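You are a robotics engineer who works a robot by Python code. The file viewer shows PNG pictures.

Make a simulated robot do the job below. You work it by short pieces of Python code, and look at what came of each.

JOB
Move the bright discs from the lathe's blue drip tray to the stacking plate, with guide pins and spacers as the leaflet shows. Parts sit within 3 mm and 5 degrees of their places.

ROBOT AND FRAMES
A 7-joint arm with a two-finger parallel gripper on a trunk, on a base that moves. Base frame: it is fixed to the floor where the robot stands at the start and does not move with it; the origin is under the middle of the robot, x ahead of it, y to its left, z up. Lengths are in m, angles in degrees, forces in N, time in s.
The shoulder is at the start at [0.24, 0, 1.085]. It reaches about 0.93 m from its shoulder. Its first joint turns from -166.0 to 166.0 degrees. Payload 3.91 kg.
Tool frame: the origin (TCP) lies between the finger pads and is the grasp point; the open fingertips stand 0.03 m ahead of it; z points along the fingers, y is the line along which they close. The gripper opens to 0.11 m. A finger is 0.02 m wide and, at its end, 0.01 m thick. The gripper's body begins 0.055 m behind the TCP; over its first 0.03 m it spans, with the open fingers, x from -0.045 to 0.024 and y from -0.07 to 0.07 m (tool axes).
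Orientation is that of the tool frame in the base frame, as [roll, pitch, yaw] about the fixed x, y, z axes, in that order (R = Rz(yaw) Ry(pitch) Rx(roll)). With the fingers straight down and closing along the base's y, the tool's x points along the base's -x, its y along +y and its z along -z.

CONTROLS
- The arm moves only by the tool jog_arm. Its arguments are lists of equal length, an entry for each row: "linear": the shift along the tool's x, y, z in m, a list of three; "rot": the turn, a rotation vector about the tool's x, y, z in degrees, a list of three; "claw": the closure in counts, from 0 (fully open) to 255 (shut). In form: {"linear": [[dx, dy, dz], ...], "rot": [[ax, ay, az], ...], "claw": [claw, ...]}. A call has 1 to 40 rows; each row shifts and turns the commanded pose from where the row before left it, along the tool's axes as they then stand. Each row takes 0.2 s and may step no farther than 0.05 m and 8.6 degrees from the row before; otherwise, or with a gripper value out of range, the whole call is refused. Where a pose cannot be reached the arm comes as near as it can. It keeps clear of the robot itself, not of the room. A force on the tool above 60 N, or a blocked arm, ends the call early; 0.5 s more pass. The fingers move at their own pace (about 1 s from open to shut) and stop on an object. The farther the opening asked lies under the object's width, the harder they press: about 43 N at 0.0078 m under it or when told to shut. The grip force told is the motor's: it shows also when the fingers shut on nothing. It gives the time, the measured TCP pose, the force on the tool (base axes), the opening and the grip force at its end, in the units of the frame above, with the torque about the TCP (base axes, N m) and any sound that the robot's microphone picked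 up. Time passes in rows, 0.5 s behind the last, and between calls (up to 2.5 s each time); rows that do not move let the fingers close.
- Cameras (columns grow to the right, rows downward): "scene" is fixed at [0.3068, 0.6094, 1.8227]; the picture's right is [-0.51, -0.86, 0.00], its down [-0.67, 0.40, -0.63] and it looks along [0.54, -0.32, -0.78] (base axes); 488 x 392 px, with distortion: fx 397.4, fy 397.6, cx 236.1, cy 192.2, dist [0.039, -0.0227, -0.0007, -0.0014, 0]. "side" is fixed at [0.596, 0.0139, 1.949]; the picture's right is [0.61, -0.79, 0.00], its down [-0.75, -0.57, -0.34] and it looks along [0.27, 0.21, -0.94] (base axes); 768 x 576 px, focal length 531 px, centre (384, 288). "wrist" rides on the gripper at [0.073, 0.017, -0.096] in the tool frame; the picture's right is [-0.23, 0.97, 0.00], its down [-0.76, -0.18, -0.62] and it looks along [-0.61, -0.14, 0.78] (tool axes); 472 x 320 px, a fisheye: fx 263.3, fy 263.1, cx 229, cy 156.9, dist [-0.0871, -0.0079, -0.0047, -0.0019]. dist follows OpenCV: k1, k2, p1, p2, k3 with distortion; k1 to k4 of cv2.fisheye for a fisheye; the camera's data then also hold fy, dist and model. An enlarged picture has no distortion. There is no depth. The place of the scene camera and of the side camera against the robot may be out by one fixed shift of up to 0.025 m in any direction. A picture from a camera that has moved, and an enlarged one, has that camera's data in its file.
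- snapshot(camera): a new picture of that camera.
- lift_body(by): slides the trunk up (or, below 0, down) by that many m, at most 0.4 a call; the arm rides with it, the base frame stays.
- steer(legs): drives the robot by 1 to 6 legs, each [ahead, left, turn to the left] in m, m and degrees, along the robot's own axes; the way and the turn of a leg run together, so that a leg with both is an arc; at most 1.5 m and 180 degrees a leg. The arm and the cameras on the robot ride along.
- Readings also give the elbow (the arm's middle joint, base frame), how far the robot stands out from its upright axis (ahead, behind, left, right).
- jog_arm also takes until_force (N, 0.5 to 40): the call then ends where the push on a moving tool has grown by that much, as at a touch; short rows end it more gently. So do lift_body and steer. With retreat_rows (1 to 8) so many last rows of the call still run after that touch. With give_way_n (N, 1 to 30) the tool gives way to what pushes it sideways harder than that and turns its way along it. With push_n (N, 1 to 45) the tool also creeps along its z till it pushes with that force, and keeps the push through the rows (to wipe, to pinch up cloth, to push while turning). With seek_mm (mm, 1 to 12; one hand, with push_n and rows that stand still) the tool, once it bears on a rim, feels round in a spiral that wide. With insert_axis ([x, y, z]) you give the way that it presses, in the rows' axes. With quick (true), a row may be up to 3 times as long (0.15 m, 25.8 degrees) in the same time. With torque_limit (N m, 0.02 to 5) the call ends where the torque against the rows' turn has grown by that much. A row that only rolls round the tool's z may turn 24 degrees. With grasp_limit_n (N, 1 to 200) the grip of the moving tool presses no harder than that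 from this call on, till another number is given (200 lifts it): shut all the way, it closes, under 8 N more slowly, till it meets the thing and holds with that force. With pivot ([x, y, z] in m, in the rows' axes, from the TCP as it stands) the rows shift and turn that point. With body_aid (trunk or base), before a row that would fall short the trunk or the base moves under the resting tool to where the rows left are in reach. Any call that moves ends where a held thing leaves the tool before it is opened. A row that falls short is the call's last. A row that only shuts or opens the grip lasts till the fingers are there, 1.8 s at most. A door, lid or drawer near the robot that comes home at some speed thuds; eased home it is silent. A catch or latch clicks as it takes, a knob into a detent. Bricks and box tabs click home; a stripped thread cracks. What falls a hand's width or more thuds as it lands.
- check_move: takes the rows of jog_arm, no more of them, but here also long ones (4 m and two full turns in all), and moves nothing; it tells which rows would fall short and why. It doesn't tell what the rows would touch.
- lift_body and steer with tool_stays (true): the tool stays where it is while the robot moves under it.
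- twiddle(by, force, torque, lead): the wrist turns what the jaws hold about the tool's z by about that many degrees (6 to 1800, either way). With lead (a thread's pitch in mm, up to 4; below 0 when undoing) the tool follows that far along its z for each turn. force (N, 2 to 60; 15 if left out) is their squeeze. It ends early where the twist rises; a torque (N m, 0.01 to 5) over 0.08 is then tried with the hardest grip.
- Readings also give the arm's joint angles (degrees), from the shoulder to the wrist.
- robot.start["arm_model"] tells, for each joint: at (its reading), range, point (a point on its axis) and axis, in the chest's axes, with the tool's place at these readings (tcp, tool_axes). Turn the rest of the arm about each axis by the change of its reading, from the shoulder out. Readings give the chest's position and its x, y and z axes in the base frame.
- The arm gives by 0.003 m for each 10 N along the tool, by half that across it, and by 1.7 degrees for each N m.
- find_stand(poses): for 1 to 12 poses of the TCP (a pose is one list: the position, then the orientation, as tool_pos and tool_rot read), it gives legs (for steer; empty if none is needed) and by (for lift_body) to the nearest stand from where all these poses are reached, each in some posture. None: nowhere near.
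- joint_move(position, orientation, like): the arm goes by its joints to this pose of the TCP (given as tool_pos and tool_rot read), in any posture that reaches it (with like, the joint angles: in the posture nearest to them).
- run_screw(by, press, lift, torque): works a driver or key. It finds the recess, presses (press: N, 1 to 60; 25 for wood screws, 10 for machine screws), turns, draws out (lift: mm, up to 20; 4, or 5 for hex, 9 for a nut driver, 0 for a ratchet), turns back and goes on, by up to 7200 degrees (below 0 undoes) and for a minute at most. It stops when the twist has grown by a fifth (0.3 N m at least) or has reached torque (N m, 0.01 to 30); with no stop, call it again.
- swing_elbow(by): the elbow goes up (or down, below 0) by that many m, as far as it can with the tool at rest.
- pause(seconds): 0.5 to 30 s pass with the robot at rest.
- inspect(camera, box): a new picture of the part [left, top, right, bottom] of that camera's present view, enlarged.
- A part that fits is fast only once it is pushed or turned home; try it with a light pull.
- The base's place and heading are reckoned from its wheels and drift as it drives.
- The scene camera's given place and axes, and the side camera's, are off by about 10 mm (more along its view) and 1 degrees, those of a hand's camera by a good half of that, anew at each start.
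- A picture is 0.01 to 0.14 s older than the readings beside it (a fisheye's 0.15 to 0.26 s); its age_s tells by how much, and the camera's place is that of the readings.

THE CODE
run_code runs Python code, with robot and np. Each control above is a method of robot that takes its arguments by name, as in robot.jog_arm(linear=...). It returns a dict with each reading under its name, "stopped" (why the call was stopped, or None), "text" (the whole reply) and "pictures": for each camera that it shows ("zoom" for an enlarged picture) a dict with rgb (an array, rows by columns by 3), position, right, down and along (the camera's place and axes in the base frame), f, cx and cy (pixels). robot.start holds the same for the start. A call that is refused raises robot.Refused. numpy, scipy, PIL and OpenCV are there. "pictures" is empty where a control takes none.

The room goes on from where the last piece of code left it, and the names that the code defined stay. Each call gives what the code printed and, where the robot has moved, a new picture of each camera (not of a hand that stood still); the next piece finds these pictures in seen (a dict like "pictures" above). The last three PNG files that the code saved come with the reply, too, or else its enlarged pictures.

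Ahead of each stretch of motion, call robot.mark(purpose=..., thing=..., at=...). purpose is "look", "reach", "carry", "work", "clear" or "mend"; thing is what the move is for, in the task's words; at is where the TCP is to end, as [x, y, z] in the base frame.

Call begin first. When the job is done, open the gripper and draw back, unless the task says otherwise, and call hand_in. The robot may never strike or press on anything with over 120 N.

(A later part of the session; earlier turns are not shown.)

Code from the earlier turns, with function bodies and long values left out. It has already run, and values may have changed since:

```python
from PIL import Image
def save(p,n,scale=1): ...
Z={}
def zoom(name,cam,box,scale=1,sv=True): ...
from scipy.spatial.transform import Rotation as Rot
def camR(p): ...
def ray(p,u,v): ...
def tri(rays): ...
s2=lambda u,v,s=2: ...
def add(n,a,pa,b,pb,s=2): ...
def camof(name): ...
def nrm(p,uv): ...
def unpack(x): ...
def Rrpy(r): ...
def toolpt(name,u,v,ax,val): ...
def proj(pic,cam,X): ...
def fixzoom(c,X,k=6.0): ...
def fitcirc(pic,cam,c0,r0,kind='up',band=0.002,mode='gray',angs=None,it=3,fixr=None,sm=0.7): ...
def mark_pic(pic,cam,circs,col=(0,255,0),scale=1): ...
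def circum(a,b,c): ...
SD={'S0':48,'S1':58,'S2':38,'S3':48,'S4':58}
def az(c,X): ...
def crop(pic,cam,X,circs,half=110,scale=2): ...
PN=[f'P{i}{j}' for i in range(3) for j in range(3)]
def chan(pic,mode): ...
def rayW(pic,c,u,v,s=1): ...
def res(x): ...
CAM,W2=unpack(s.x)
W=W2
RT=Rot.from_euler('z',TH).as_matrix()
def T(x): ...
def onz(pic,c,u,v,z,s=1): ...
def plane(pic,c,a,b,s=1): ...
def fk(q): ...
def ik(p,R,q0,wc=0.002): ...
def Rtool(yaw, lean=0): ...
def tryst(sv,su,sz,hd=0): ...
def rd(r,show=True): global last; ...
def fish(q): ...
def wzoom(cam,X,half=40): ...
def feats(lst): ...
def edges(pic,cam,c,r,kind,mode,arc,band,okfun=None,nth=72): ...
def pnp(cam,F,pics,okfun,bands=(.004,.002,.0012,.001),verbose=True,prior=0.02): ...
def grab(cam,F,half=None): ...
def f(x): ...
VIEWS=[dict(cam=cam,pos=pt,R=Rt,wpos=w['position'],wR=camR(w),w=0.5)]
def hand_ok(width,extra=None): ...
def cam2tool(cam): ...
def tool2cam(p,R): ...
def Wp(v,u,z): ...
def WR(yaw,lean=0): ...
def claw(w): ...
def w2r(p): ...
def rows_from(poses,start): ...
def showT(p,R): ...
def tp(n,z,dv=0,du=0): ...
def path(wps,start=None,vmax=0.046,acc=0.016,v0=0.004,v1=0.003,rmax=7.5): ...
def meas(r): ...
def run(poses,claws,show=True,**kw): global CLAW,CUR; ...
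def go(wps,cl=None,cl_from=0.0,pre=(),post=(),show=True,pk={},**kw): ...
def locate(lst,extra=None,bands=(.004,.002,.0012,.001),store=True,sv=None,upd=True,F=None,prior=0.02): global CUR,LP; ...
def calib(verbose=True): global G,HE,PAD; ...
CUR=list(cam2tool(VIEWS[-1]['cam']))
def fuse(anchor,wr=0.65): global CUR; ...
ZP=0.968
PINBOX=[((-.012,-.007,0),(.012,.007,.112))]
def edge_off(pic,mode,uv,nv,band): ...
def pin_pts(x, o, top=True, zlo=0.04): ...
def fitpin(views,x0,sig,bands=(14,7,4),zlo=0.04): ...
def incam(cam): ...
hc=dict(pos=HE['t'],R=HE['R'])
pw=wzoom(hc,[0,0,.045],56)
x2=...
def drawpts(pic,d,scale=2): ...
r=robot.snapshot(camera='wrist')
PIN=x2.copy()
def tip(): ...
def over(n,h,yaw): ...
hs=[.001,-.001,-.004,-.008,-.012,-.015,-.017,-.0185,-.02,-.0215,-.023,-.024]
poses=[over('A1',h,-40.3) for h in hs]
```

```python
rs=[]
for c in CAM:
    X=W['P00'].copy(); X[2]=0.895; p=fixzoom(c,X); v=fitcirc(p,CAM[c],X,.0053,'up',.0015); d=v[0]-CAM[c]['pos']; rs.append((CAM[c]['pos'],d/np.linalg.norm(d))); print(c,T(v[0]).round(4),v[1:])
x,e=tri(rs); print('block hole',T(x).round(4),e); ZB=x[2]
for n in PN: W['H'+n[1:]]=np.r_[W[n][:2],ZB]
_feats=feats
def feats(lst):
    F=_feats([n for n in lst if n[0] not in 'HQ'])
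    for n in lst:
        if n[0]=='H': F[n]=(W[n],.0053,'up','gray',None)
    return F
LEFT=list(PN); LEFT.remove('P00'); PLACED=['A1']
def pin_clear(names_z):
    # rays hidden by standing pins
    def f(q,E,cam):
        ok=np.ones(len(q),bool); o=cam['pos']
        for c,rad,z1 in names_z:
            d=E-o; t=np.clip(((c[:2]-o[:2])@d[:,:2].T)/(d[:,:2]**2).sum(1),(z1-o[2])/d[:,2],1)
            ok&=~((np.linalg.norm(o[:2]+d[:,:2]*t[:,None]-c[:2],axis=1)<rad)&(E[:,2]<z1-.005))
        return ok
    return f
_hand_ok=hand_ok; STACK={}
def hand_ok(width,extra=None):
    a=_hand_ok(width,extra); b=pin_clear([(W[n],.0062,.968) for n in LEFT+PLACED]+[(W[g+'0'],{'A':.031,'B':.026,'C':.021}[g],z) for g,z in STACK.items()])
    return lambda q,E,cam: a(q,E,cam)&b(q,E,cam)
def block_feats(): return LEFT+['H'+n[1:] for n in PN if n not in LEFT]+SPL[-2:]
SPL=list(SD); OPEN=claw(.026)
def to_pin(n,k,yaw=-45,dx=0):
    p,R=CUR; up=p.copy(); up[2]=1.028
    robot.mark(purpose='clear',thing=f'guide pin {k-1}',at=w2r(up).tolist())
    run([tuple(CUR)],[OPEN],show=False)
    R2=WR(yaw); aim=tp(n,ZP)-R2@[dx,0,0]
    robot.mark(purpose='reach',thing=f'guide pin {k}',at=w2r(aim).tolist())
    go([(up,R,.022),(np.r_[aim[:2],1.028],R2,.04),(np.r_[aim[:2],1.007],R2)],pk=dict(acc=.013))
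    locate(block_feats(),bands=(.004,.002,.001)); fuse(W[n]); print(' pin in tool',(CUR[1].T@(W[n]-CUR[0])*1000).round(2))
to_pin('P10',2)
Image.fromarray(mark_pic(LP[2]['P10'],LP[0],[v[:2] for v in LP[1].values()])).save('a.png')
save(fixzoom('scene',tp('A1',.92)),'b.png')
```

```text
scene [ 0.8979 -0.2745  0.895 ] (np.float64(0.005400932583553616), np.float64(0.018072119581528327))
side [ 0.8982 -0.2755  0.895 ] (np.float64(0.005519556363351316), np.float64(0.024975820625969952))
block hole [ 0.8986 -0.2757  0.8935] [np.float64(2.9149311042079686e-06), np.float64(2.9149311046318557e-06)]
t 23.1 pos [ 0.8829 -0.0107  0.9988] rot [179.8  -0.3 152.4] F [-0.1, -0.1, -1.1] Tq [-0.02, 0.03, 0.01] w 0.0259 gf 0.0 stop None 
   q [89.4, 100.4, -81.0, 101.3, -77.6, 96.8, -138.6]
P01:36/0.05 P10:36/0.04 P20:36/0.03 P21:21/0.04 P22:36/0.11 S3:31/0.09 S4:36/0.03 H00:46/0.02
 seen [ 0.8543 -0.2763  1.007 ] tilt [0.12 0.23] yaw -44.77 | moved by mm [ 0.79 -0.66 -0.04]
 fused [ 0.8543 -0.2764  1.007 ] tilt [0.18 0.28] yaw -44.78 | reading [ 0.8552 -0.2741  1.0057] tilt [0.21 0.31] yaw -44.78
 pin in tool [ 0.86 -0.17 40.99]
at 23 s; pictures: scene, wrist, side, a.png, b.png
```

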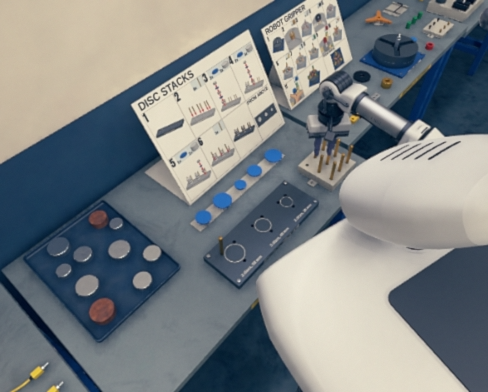

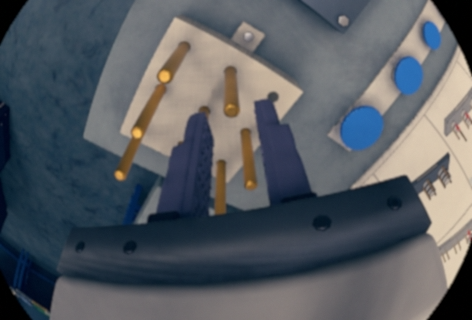

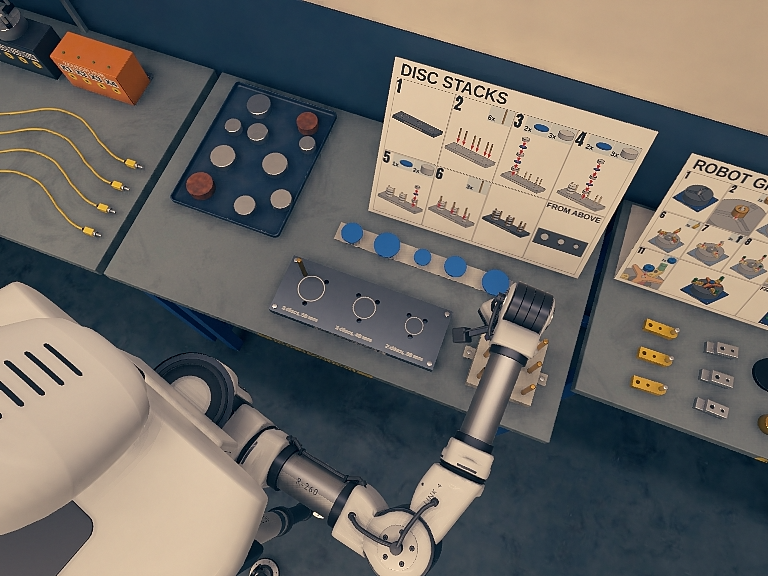

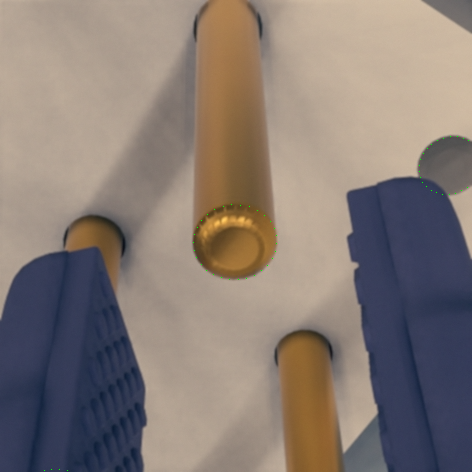

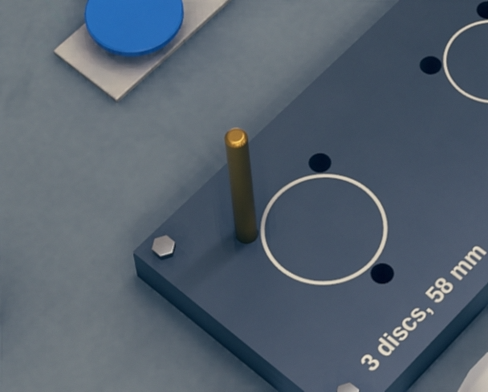

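```python
def grip_pin(n,yaw=-45,dx=0,zp=ZP):
    global GZ
    R=WR(yaw); aim=tp(n,zp)-R@[dx,0,0]
    go([(np.r_[aim[:2],0.999],R,.005),(aim,R)],post=[255],pk=dict(vmax=.022,acc=.01))
    LEFT.remove(n); GZ=zp-W[n][2]
    assert 0.007<last['grip_width']<0.011
def plate_feats(h):
    gs={'A':'AB','B':'ABC','C':'BC'}[h[0]]
    return [g+i for g in gs for i in '0123' if g+i not in PLACED and not(i=='0' and g in STACK)]+SPL
def see_pin(h,dx=0,zlo=.04):
    global PIN
    locate(plate_feats(h),extra=PINBOX,bands=(.004,.002,.001)); fuse(W[h])
    pw=wzoom(hc,[0,0,.045+GZ],56)
    PIN,d=fitpin([(pw,hc,True,1)],[dx,0,GZ,dx,0,.0973,.0049],np.array([.002,.001,.0012,.0006,.001,.0002,.0001]),zlo=zlo)
    Image.fromarray(drawpts(pw,d[0],1)).save('a.png')
    print(' hole - tip',((CUR[1].T@(W[h]-CUR[0])-tip())*1000).round(2))
def carry_pin(h,k,yaw=-40):
    global PIN
    PIN=np.array([0,0,GZ,0,0,.0973,.0049]); p,R=CUR; aim,R2=over(h,.007,yaw)
    robot.mark(purpose='carry',thing=f'guide pin {k}',at=w2r(over(h,-.02,yaw)[0]).tolist())
    go([(np.r_[p[:2],1.02],R,.018),(np.r_[aim[:2],1.02],R2,.03),(aim,R2)],pk=dict(acc=.012))
    see_pin(h)
grip_pin('P10'); carry_pin('A2',2)
```

```text
t 25.0 pos [ 0.8815 -0.01    0.9587] rot [179.9  -0.2 151.9] F [0.3, -0.9, 0.1] Tq [0.0, 0.0, 0.0] w 0.0091 gf 43.1 stop None 
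   q [89.9, 97.6, -84.4, 103.4, -81.0, 93.8, -137.4]
t 28.4 pos [0.8061 0.3438 0.9841] rot [-1.799e+02  1.000e-01  1.569e+02] F [-0.4, -0.3, -0.6] Tq [0.04, -0.01, -0.01] w 0.0091 gf 42.4 stop None 
   q [61.9, 107.7, -76.7, 135.0, -68.3, 86.7, -82.2]
A0:66/0.02 A3:71/0.03 B0:72/0.08 B1:71/0.03 B2:71/0.03 B3:72/0.03 S0:36/0.05
 seen [0.8862 0.085  0.9967] tilt [-0.28 -0.03] yaw -40.28 | moved by mm [0.23 0.04 2.77]
 fused [0.886  0.0849 0.9967] tilt [-0.16 -0.07] yaw -40.28 | reading [0.8865 0.0872 0.9911] tilt [-0.09 -0.09] yaw -40.28
 pin top [-1.58 -0.6   2.21] tip [-2.07 -0.25] L 97.27 r 4.91 res [np.float64(0.27)]
 hole - tip [2.28 0.61 9.62]
at 28 s; pictures: scene, wrist, side, a.png
```

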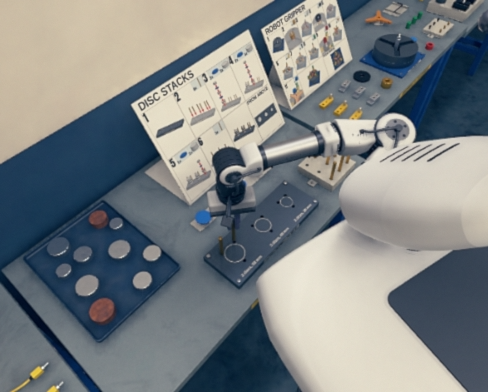

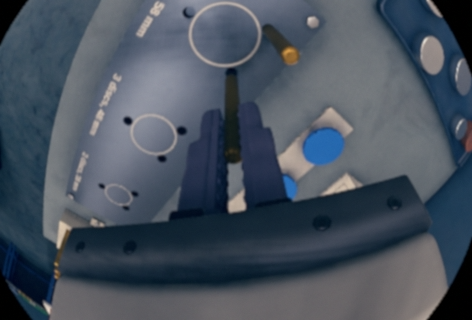

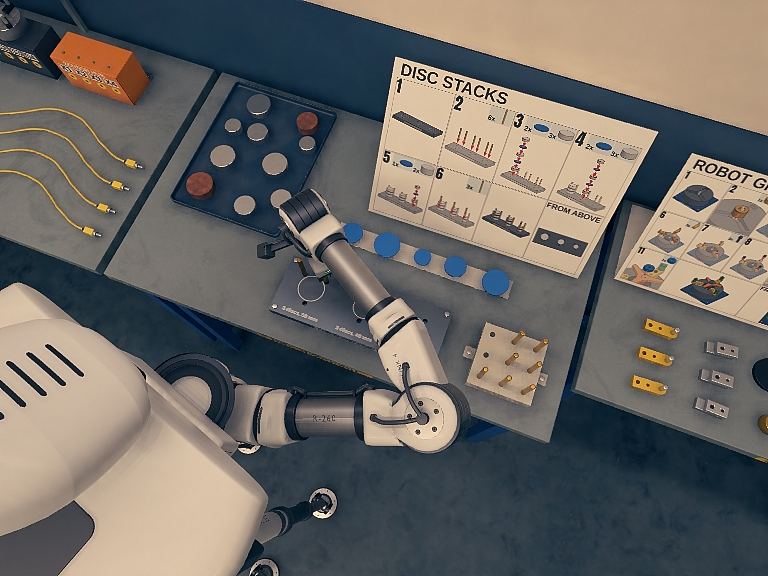

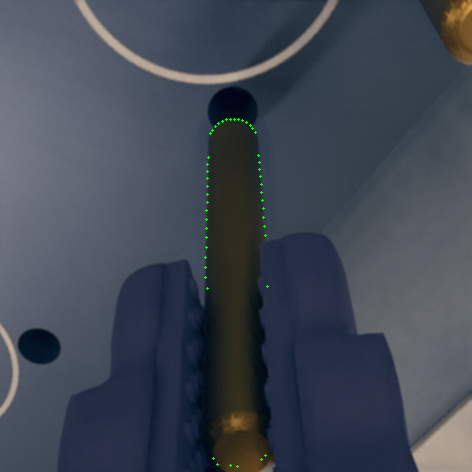

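```python
VIEWS.pop()
rd(robot.pause(seconds=0.5))
def see_pin(h,dx=0,zlo=.045):
    global PIN
    locate(plate_feats(h),extra=PINBOX,bands=(.004,.002,.001)); fuse(W[h])
    pw=wzoom(hc,[dx,0,.036+GZ],60)
    PIN,d=fitpin([(pw,hc,True,1)],[dx,0,GZ,dx,0,.0973,.0049],np.array([.002,.001,.0012,.0006,.001,.0002,.0001]),zlo=zlo,bands=(18,9,4))
    Image.fromarray(drawpts(pw,d[0],2)).save('a.png')
    print(' hole - tip',((CUR[1].T@(W[h]-CUR[0])-tip())*1000).round(2))
see_pin('A2')
```

```text
t 28.9 pos [0.8059 0.3437 0.9845] rot [-1.799e+02  1.000e-01  1.569e+02] F [0.2, 0.3, -0.6] Tq [-0.01, 0.02, 0.01] w 0.0091 gf 42.8 stop None 
   q [62.0, 107.7, -76.6, 135.0, -68.3, 86.7, -82.2]
A0:66/0.02 A3:72/0.02 B0:72/0.08 B1:72/0.02 B2:71/0.03 B3:72/0.03 S0:36/0.04
 seen [0.8866 0.0853 0.9919] tilt [-0.11 -0.07] yaw -40.27 | moved by mm [ 0.59  0.45 -4.72]
 fused [0.8866 0.0853 0.9919] tilt [-0.1  -0.08] yaw -40.28 | reading [0.8863 0.0872 0.9915] tilt [-0.09 -0.09] yaw -40.28
 pin top [-1.63 -0.22  0.32] tip [-1.42 -0.22] L 97.31 r 4.93 res [np.float64(0.3)]
 hole - tip [ 1.8  -0.25  6.76]
at 29 s; pictures: scene, wrist, side, a.png
```

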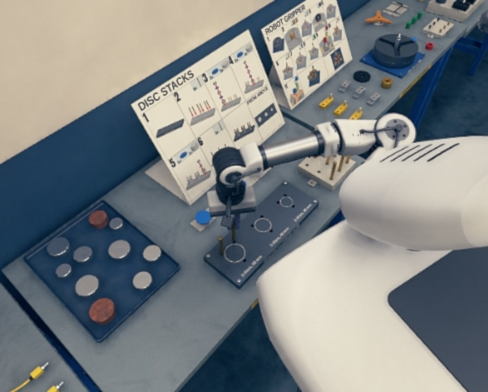

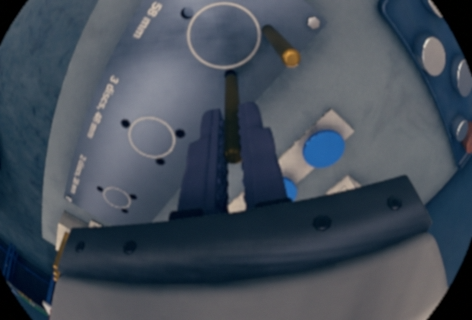

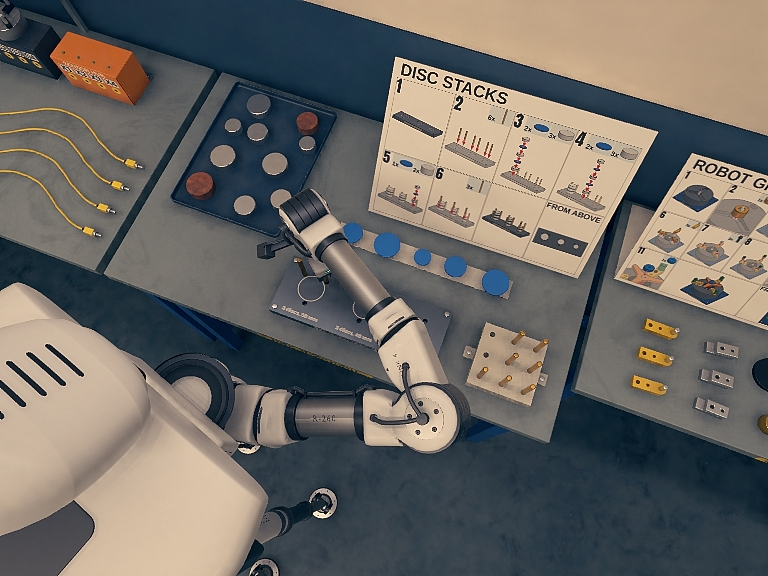

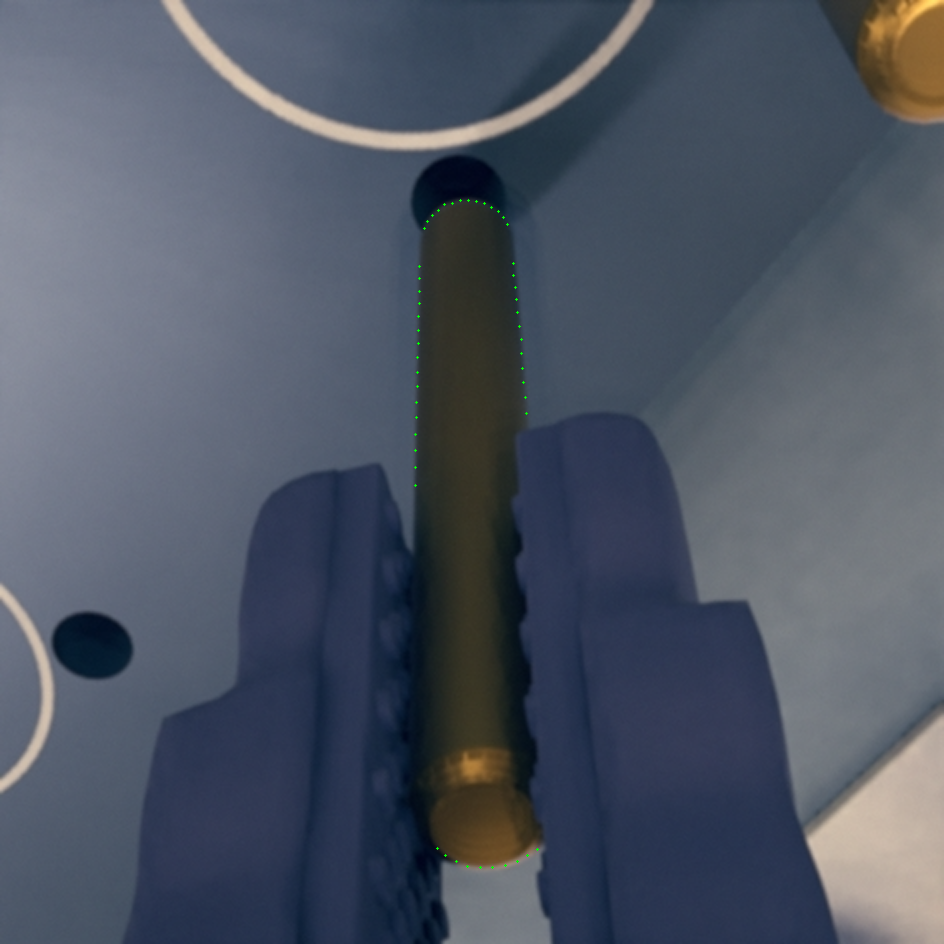

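```python
for V in VIEWS[1:]: V['w']=0.15
VIEWS[-1]['w']=1
def yawT(): return float(Rot.from_matrix(RT.T@CUR[1]@np.diag([-1.,1,-1])).as_euler('xyz',degrees=True)[2])
def insert(h,lim=7):
    y=yawT(); gap=(CUR[1].T@(W[h]-CUR[0])-tip())[2]
    hs=[x for x in [.012,.008] if x<gap-.003]+[min(.004,gap-.001),.001,-.003,-.008,-.0125,-.016,-.0182,-.0197,-.0212,-.0227,-.0242]
    z0=meas(last)[0][2]
    run([over(h,x,y) for x in hs],[255]*len(hs),until_force=lim)
    depth=(z0-meas(last)[0][2])-gap; print(' depth by reading',round(depth*1000,1)); return depth
def to_pin(n,k,yaw=-45,dx=0,zp=ZP,top=1.028):
    p,R=CUR; up=p.copy(); up[2]=top
    robot.mark(purpose='clear',thing=f'guide pin {k-1}',at=w2r(up).tolist())
    run([tuple(CUR)],[OPEN],show=False)
    R2=WR(yaw); aim=tp(n,zp)-R2@[dx,0,0]
    robot.mark(purpose='reach',thing=f'guide pin {k}',at=w2r(aim).tolist())
    go([(up,R,.022),(np.r_[aim[:2],top],R2,.04),(np.r_[aim[:2],1.007],R2)],post=[OPEN]*2,pk=dict(acc=.013))
    locate(block_feats(),bands=(.004,.002,.001)); fuse(W[n]); print(' pin in tool',(CUR[1].T@(W[n]-CUR[0])*1000).round(2))
def carry_pin(h,k,yaw=-40):
    global PIN
    PIN=np.array([0,0,GZ,0,0,.0973,.0049]); p,R=CUR; aim,R2=over(h,.007,yaw)
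    robot.mark(purpose='carry',thing=f'guide pin {k}',at=w2r(over(h,-.02,yaw)[0]).tolist())
    go([(np.r_[p[:2],1.02],R,.018),(np.r_[aim[:2],1.02],R2,.03),(aim,R2)],post=[255]*2,pk=dict(acc=.012))
    see_pin(h)
d=insert('A2')
assert d>0.017
PLACED.append('A2'); to_pin('P20',3)
```

```text
t 31.8 pos [0.8039 0.3452 0.9592] rot [-180.     0.3  156.9] F [0.3, 0.1, 1.1] Tq [0.0, -0.06, 0.0] w 0.0091 gf 43.2 stop stopped in row 11: the force on the tool changed by as much as was asked; the commanded pose now lies on the row's line, as far along as the tool got 
   q [61.5, 106.3, -80.7, 136.7, -72.4, 84.5, -81.0]
  ended early/off; short of aim by [-0.0001 -0.0013 -0.0057]
   t: 31.8
 depth by reading 18.5
t 36.1 pos [ 0.8398 -0.0245  0.9977] rot [ 1.799e+02 -1.000e-01  1.525e+02] F [0.5, 1.2, -0.3] Tq [-0.01, 0.01, -0.02] w 0.0259 gf 0.2 stop None 
   q [96.2, 98.2, -78.1, 106.6, -78.6, 98.9, -140.1]
P11:32/0.05 P20:36/0.02 S3:30/0.24 S4:36/0.06 H00:64/0.21 H10:48/0.15
 seen [ 0.8089 -0.2776  1.0036] tilt [-0.06  0.13] yaw -44.69 | moved by mm [ 0.42 -1.94 -3.38]
 fused [ 0.8088 -0.2777  1.0036] tilt [0.05 0.12] yaw -44.68 | reading [ 0.8099 -0.2746  1.0047] tilt [0.11 0.11] yaw -44.68
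 pin in tool [ 1.58  1.13 37.67]
at 36 s; pictures: scene, wrist, side, 201_zoom.png, 202_zoom.png, 203_zoom.png
```

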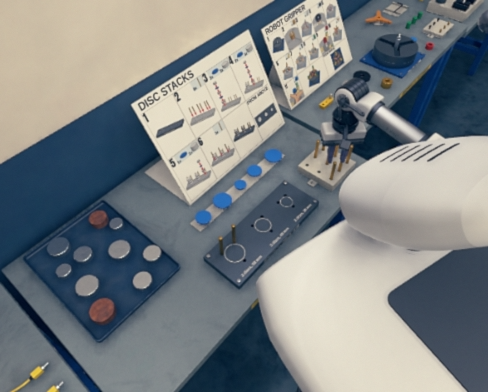

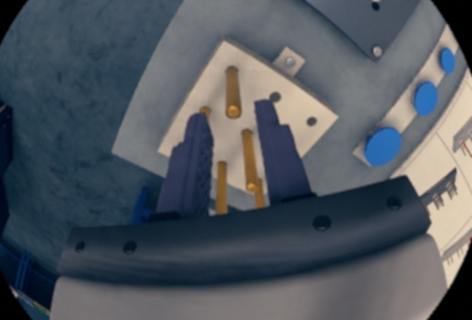

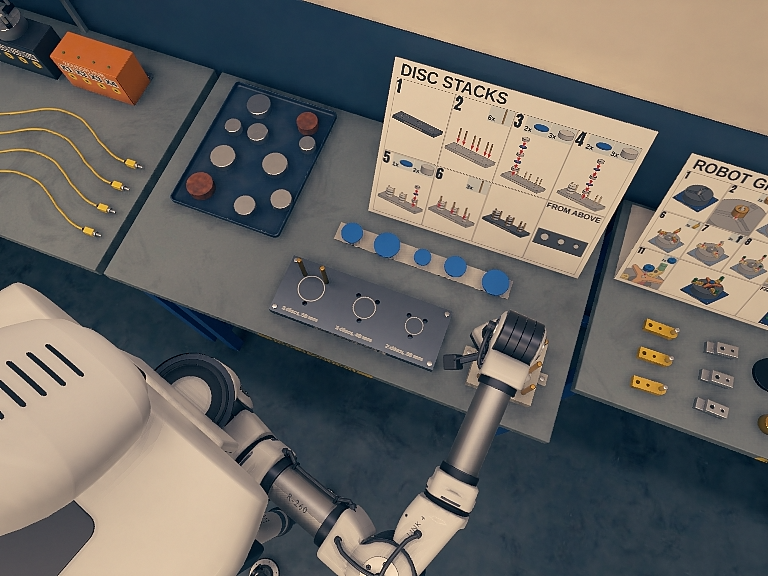

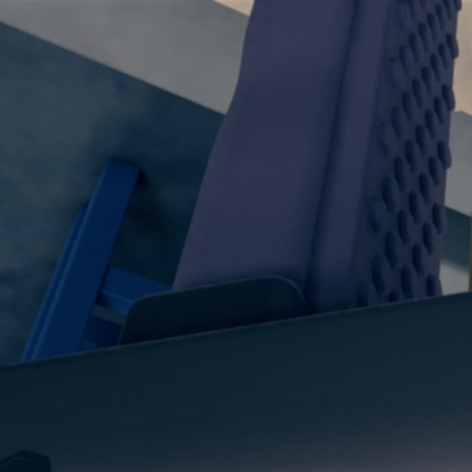

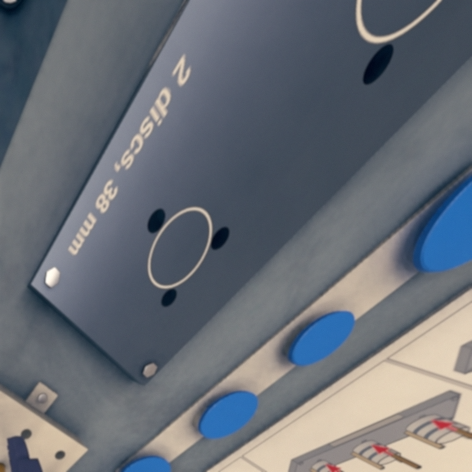

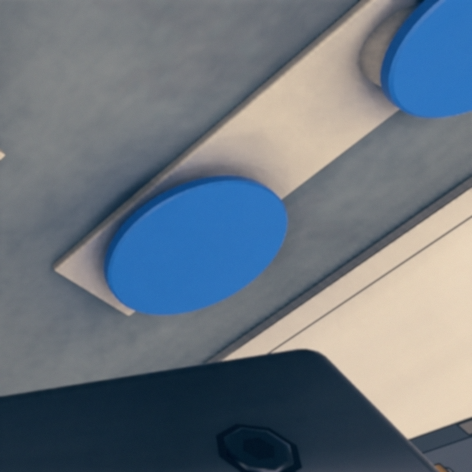

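```python
def sane(h):
    e=(CUR[1].T@(W[h]-CUR[0])-tip()); assert np.linalg.norm(e[:2])<.004 and .003<e[2]<.013, e
    assert abs(PIN[1])<.0007 and abs(PIN[4])<.0008 and abs(PIN[3]-PIN[0])<.0012, PIN
def cycle(n,h,k,nxt):
    grip_pin(n); carry_pin(h,k); sane(h)
    d=insert(h); assert d>0.0165
    PLACED.append(h)
    if nxt: to_pin(nxt,k+1)
cycle('P20','B1',3,'P01')
save(fixzoom('side',tp('B0',.92,0,.06),3.5),'b.png')
```

```text
t 38.0 pos [ 0.8371 -0.0228  0.9629] rot [179.9   0.  151.9] F [0.5, -0.3, 0.4] Tq [0.01, -0.03, -0.03] w 0.0088 gf 43.0 stop None 
   q [96.6, 95.7, -81.3, 108.5, -81.7, 96.4, -138.9]
t 41.4 pos [0.8254 0.2742 0.9878] rot [1.799e+02 1.000e-01 1.572e+02] F [0.8, -0.2, -1.4] Tq [-0.02, -0.02, 0.0] w 0.0088 gf 42.9 stop None 
   q [72.7, 105.7, -76.7, 132.4, -69.7, 88.8, -95.4]
B0:60/0.03 B2:47/0.02 B3:72/0.02 C0:72/0.12 C1:67/0.03 C2:70/0.04 C3:72/0.02 S0:36/0.05 S1:36/0.03
 seen [0.8839 0.0111 0.9938] tilt [-0.01 -0.05] yaw -40.16 | moved by mm [ 1.4   0.57 -0.14]
 fused [0.8838 0.0111 0.9938] tilt [ 0.07 -0.07] yaw -40.04 | reading [0.8844 0.015  0.9948] tilt [ 0.11 -0.09] yaw -39.98
 pin top [0.07 0.04 2.27] tip [-0.05 -0.2 ] L 97.29 r 4.88 res [np.float64(0.36)]
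 hole - tip [ 0.84 -1.12  6.64]
t 44.3 pos [0.8241 0.2728 0.9624] rot [1.798e+02 1.000e-01 1.572e+02] F [1.1, 0.3, 0.9] Tq [0.02, -0.01, -0.01] w 0.0088 gf 42.7 stop stopped in row 11: the force on the tool changed by as much as was asked; the commanded pose now lies on the row's line, as far along as the tool got 
   q [72.8, 104.9, -80.5, 133.9, -72.9, 86.3, -95.0]
  ended early/off; short of aim by [ 0.0005  0.0006 -0.0054]
   t: 44.3
 depth by reading 18.8
t 48.4 pos [ 0.9382 -0.0397  0.9994] rot [-1.800e+02 -1.000e-01  1.521e+02] F [0.0, 0.4, -0.8] Tq [0.0, 0.0, 0.0] w 0.0256 gf 0.1 stop None 
   q [80.8, 100.0, -82.1, 87.0, -80.2, 98.3, -144.3]
P01:36/0.04 P11:36/0.06 P12:36/0.09 P21:36/0.05 P22:36/0.07 S3:36/0.15 S4:36/0.07 H00:72/0.04 H10:72/0.03
 seen [ 0.8982 -0.3206  1.0053] tilt [0.01 0.22] yaw -45.09 | moved by mm [-0.33  0.13 -1.75]
 fused [ 0.8981 -0.3206  1.0052] tilt [0.01 0.15] yaw -45.08 | reading [ 0.8994 -0.3182  1.0063] tilt [0.01 0.11] yaw -45.08
 pin in tool [-0.48  0.13 39.27]
at 48 s; pictures: scene, wrist, side, a.png, b.png
```

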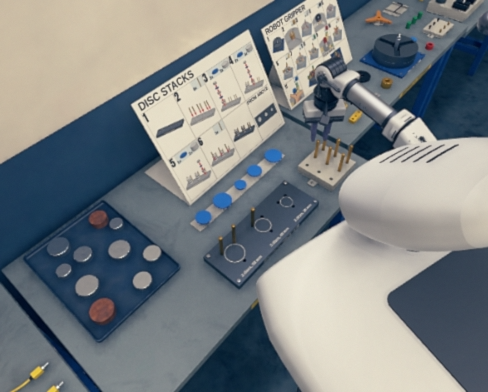

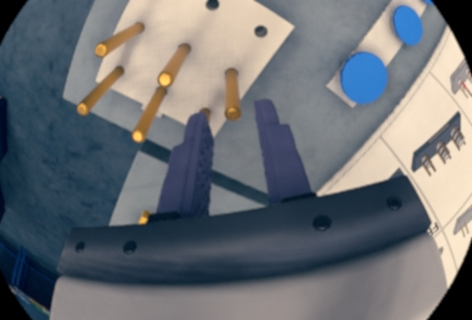

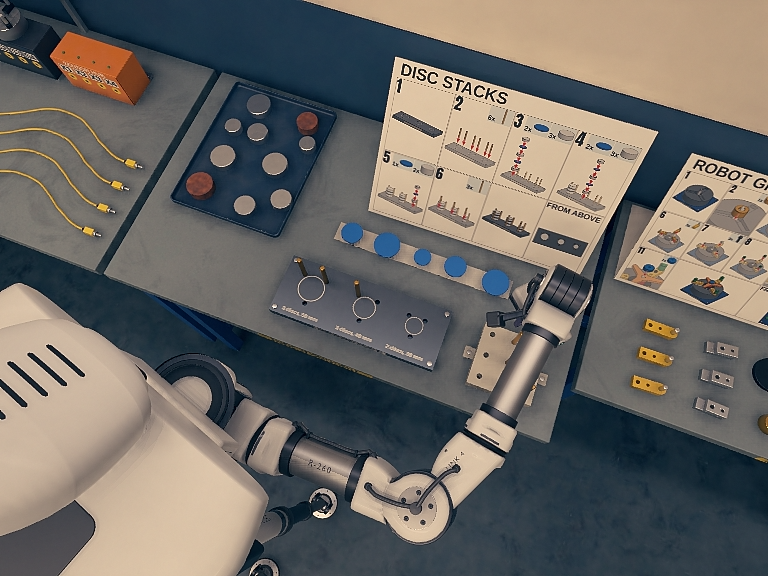

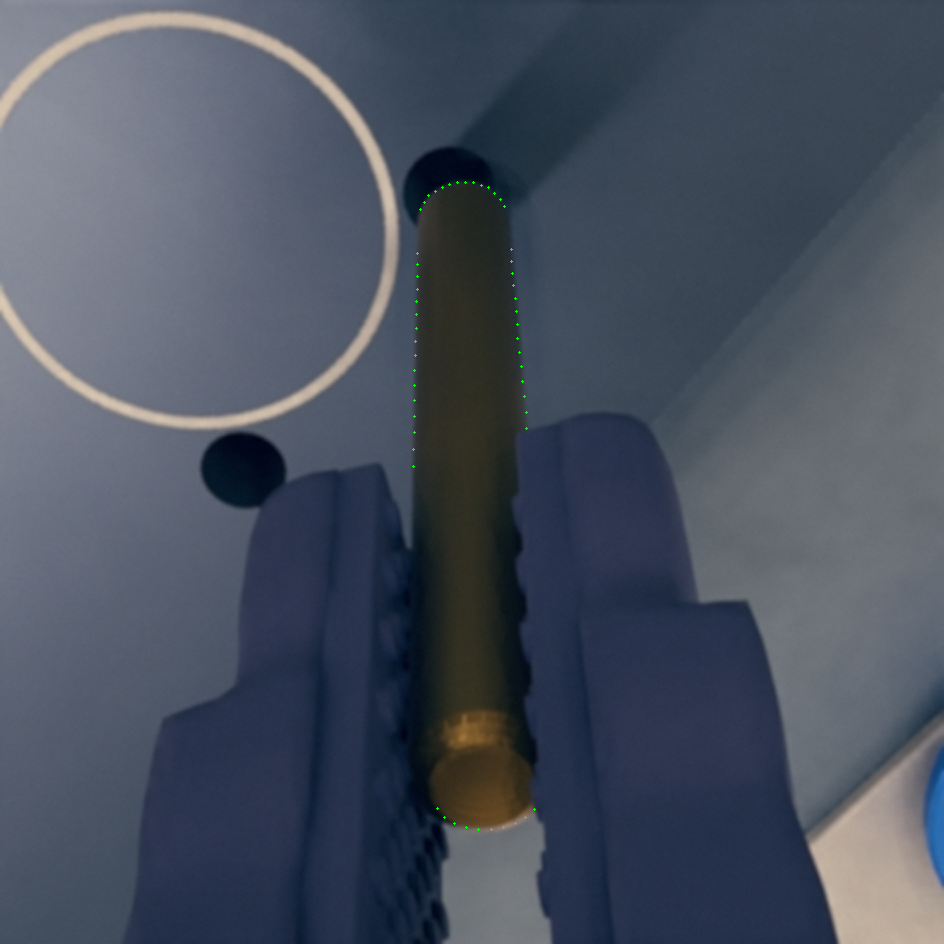

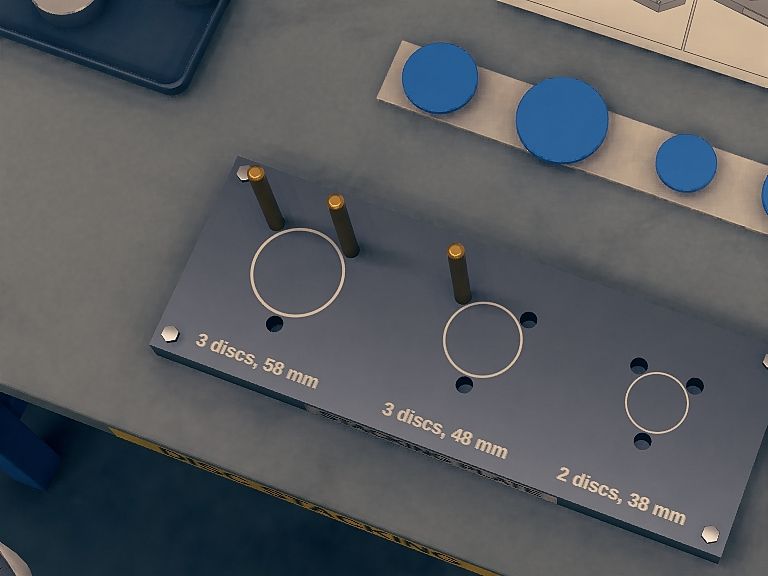

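```python
cycle('P01','B2',4,'P11')
```

```text
t 50.5 pos [ 0.937  -0.0382  0.9634] rot [-180.     0.   152.1] F [-0.5, 0.6, 1.1] Tq [0.03, 0.01, 0.03] w 0.0088 gf 43.1 stop None 
   q [81.3, 97.3, -84.6, 88.8, -82.7, 95.5, -143.6]
t 53.8 pos [0.8372 0.232  0.9885] rot [-179.8   -0.2  156.9] F [-0.3, -0.4, -1.4] Tq [0.06, 0.01, -0.01] w 0.0087 gf 42.8 stop None 
   q [76.9, 103.6, -77.1, 129.5, -71.2, 91.2, -102.4]
B0:65/0.02 B3:72/0.02 C0:72/0.09 C1:69/0.03 C2:68/0.03 C3:72/0.03 S0:36/0.05 S1:36/0.06 S2:26/0.06
 seen [ 0.8834 -0.0309  0.9946] tilt [-0.35  0.26] yaw -40.28 | moved by mm [0.88 0.68 0.68]
 fused [ 0.8832 -0.031   0.9946] tilt [-0.25  0.23] yaw -40.28 | reading [ 0.8832 -0.0288  0.9955] tilt [-0.19  0.21] yaw -40.28
 pin top [-0.1   0.05  2.49] tip [-0.34 -0.13] L 97.29 r 4.87 res [np.float64(0.26)]
 hole - tip [ 0.08 -0.3   7.23]
t 56.5 pos [0.8368 0.2318 0.9627] rot [179.7   0.3 156.8] F [0.5, -0.2, 0.4] Tq [0.02, -0.02, -0.01] w 0.0087 gf 43.2 stop stopped in row 11: the force on the tool changed by as much as was asked; the commanded pose now lies on the row's line, as far along as the tool got 
   q [77.2, 101.9, -80.3, 131.3, -75.1, 89.0, -101.7]
  ended early/off; short of aim by [-0.0004 -0.0002 -0.0056]
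   t: 56.5
 depth by reading 18.6
t 60.4 pos [ 0.8945 -0.0537  1.0004] rot [179.9   0.  152.6] F [0.5, -0.7, -0.1] Tq [0.02, 0.01, 0.0] w 0.0255 gf 0.0 stop None 
   q [87.6, 97.9, -79.7, 93.1, -81.3, 99.7, -145.3]
P02:36/0.04 P11:36/0.01 P21:32/0.02 P22:36/0.09 S3:35/0.22 S4:36/0.06 H00:72/0.03 H01:46/0.03 H10:72/0.03 H20:58/0.02
 seen [ 0.8541 -0.3214  1.0056] tilt [0.11 0.08] yaw -44.62 | moved by mm [ 0.49 -0.74 -1.38]
 fused [ 0.854  -0.3214  1.0056] tilt [0.11 0.04] yaw -44.59 | reading [ 0.8535 -0.3186  1.0073] tilt [0.11 0.01] yaw -44.58
 pin in tool [ 0.81  0.11 39.64]
at 60 s; pictures: scene, wrist, side, a.png
```

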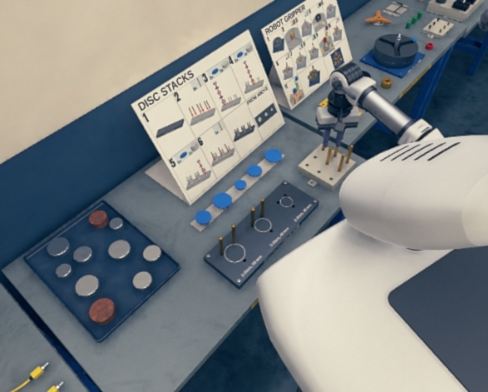

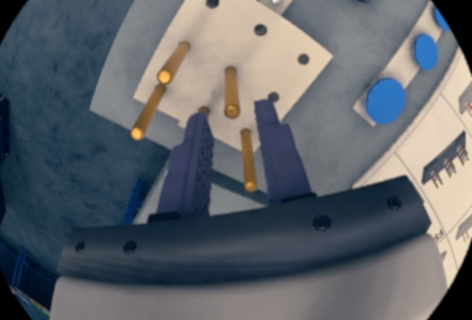

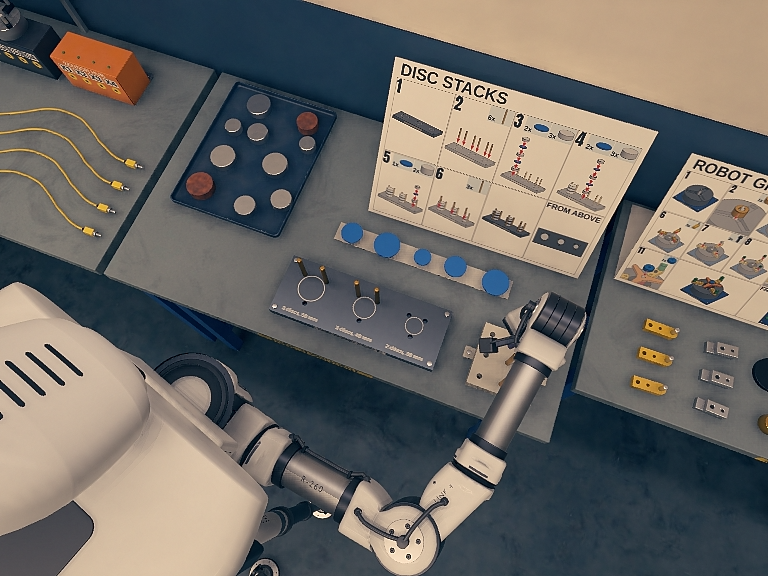

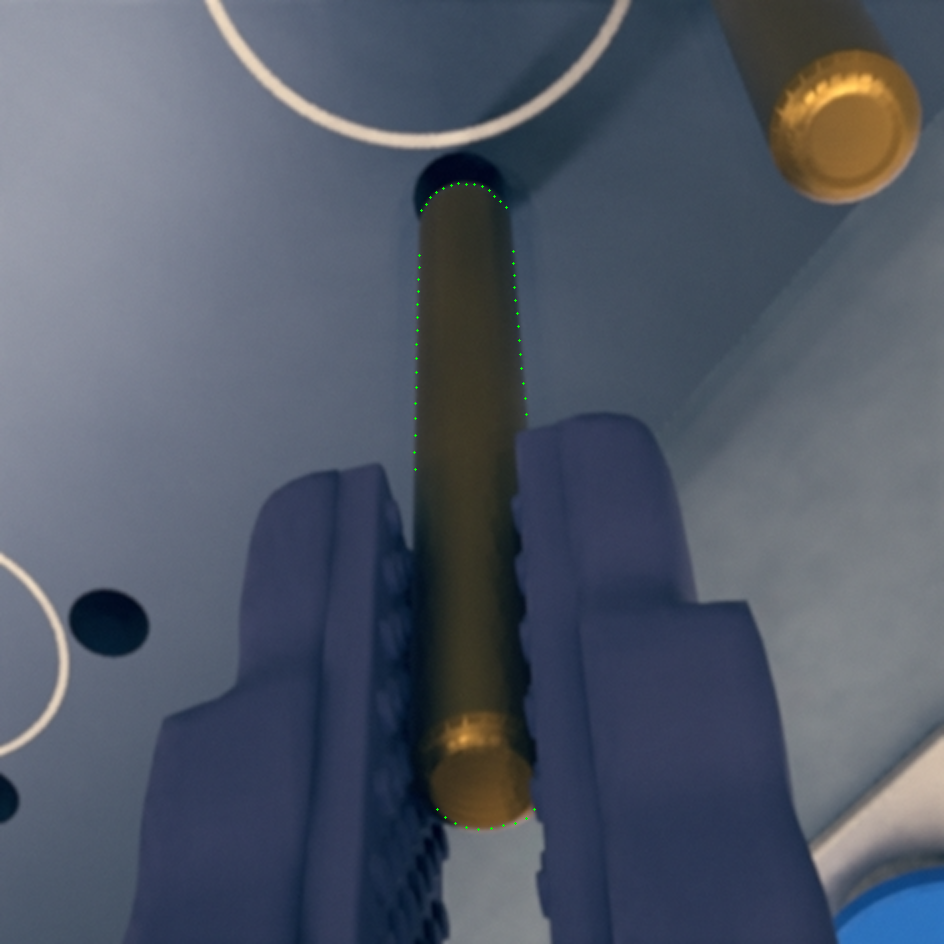

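```python
cycle('P11','C1',5,'P21')
```

```text
t 62.5 pos [ 0.894  -0.0527  0.9619] rot [179.8   0.2 152.1] F [0.2, -1.6, -0.7] Tq [0.01, 0.02, -0.03] w 0.0089 gf 43.0 stop None 
   q [88.3, 95.2, -82.5, 95.3, -84.1, 96.7, -144.1]
t 65.4 pos [0.8555 0.1624 0.9882] rot [-180.     0.2  157. ] F [-0.8, -0.4, -0.6] Tq [0.02, -0.02, -0.02] w 0.0089 gf 42.5 stop None 
   q [82.6, 100.8, -77.3, 123.2, -74.2, 94.4, -114.2]
C0:56/0.04 C2:50/0.03 C3:72/0.02 S0:36/0.15 S1:36/0.08 S2:36/0.05 S3:26/0.07
 seen [ 0.8796 -0.1031  0.9956] tilt [-0.16 -0.22] yaw -40.35 | moved by mm [ 0.7  -0.06  1.74]
 fused [ 0.8795 -0.1032  0.9956] tilt [-0.05 -0.2 ] yaw -40.24 | reading [ 0.8801 -0.1007  0.9952] tilt [ 0.01 -0.19] yaw -40.18
 pin top [0.36 0.19 1.91] tip [ 0.51 -0.21] L 97.3 r 4.87 res [np.float64(0.25)]
 hole - tip [0.49 0.11 8.84]
t 67.9 pos [0.8546 0.1627 0.9627] rot [-180.     0.3  156.9] F [0.0, -0.4, 0.3] Tq [0.0, -0.03, -0.01] w 0.0089 gf 43.3 stop stopped in row 10: the force on the tool changed by as much as was asked; the commanded pose now lies on the row's line, as far along as the tool got 
   q [82.8, 99.0, -80.4, 124.6, -77.3, 92.5, -113.8]
  ended early/off; short of aim by [ 0.0007 -0.0005 -0.0075]
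   t: 67.9
 depth by reading 16.7
t 71.6 pos [ 0.8528 -0.0663  0.9987] rot [180.    0.2 152.1] F [-0.1, -0.4, 0.0] Tq [0.01, 0.01, 0.02] w 0.0257 gf 0.1 stop None 
   q [94.9, 99.9, -80.6, 98.5, -78.7, 97.5, -146.6]
P12:32/0.04 P21:36/0.01 S3:34/0.22 S4:36/0.10 H00:64/0.22 H01:72/0.03 H10:72/0.14 H11:43/0.03 H20:72/0.03
 seen [ 0.8095 -0.3202  1.0044] tilt [-0.06 -0.03] yaw -45.09 | moved by mm [ 0.94  0.52 -2.64]
 fused [ 0.8094 -0.3201  1.0044] tilt [-0.02 -0.13] yaw -45.08 | reading [ 0.81   -0.3184  1.0056] tilt [ 0.01 -0.19] yaw -45.08
 pin in tool [ 0.31 -0.99 38.38]
at 72 s; pictures: scene, wrist, side, a.png
```

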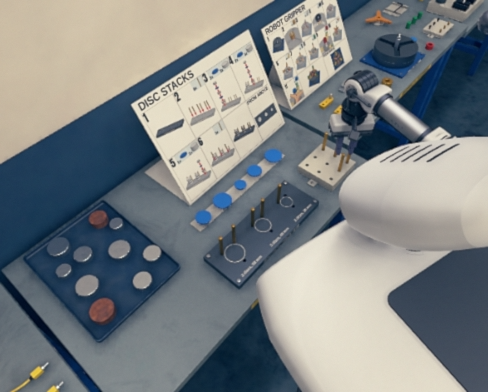

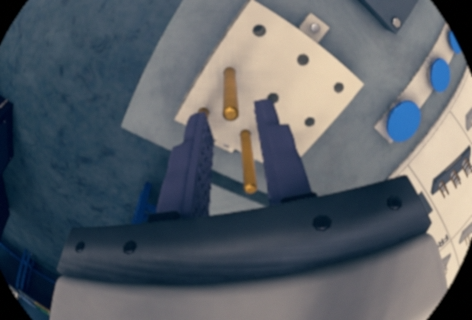

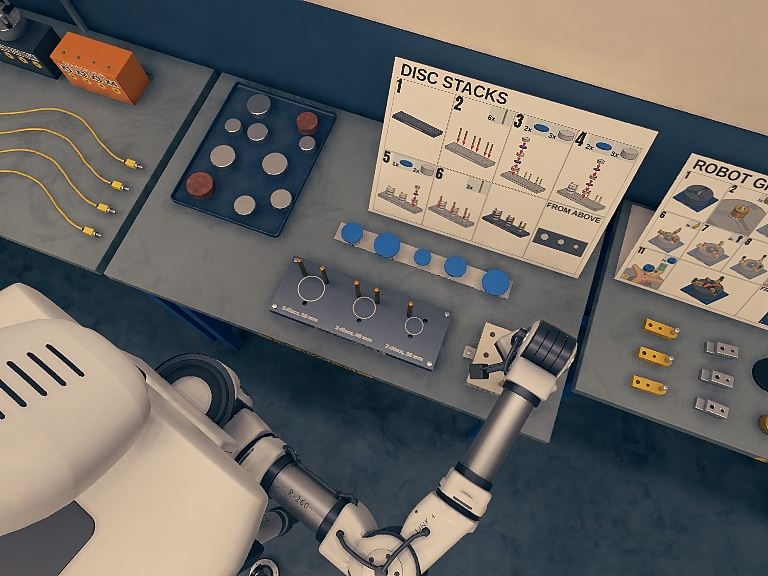

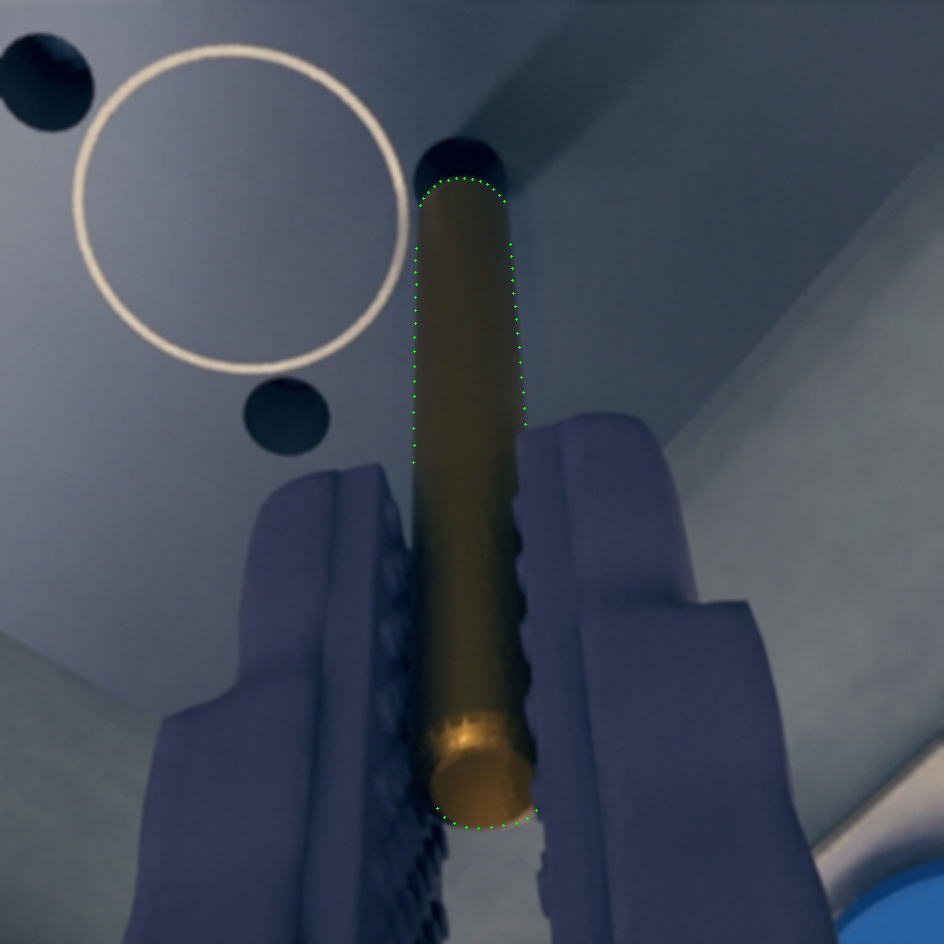

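```python
cycle('P21','C2',6,None)
def pin_top(h):
    rs=[]
    for c in CAM:
        X=W[h].copy(); X[2]=0.9655; p=fixzoom(c,X); a=az(c,X)
        v=fitcirc(p,CAM[c],X,.0049,'down',.002,mode='gold',angs=a+np.arange(-90,91,3),fixr=.0049); d=v[0]-CAM[c]['pos']; rs.append((CAM[c]['pos'],d/np.linalg.norm(d)))
    x,e=tri(rs); print(h,'top - hole mm',(T(x-W[h])*1000).round(1),np.round(e,4))
for h in ['A1','A2','B1']: pin_top(h)
save(fixzoom('scene',tp('B0',.92),3),'b.png',2)
```

```text
t 73.5 pos [ 0.8518 -0.0676  0.962 ] rot [180.    0.2 152.1] F [0.3, -0.5, 0.2] Tq [0.04, -0.01, -0.02] w 0.0091 gf 43.4 stop None 
   q [95.3, 97.3, -83.6, 100.1, -81.6, 94.9, -146.3]
t 76.6 pos [0.8643 0.1299 0.99  ] rot [179.9  -0.2 157.3] F [0.1, 0.8, -1.1] Tq [0.03, 0.02, 0.0] w 0.0091 gf 43.3 stop None 
   q [85.1, 102.5, -79.3, 119.2, -73.6, 92.9, -121.3]
C0:62/0.03 C3:66/0.03 S0:36/0.10 S1:35/0.21 S2:36/0.04 S3:36/0.05
 seen [ 0.8787 -0.1384  0.9959] tilt [-0.   0.3] yaw -39.96 | moved by mm [-0.26 -0.33  2.05]
 fused [ 0.8785 -0.1384  0.9959] tilt [0.07 0.25] yaw -39.91 | reading [ 0.8789 -0.1343  0.997 ] tilt [0.11 0.21] yaw -39.88
 pin top [ 0.3  -0.03  2.07] tip [0.4  0.03] L 97.3 r 4.9 res [np.float64(0.29)]
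 hole - tip [-0.97  0.4   9.  ]
t 79.3 pos [0.8646 0.1287 0.9622] rot [179.8   0.3 157.3] F [1.0, -0.1, 0.9] Tq [-0.01, -0.03, 0.0] w 0.0091 gf 42.6 stop stopped in row 11: the force on the tool changed by as much as was asked; the commanded pose now lies on the row's line, as far along as the tool got 
   q [85.1, 100.7, -82.4, 120.7, -77.1, 90.7, -120.6]
  ended early/off; short of aim by [ 0.0008  0.0013 -0.0054]
   t: 79.3
 depth by reading 18.8
A1 top - hole mm [ 0.1  0.1 79.7] [0.0002 0.0002]
A2 top - hole mm [-0.1  0.1 80.1] [0. 0.]
B1 top - hole mm [ 0.  -0.1 80.1] [0. 0.]
at 79 s; pictures: scene, wrist, side, a.png, b.png
```

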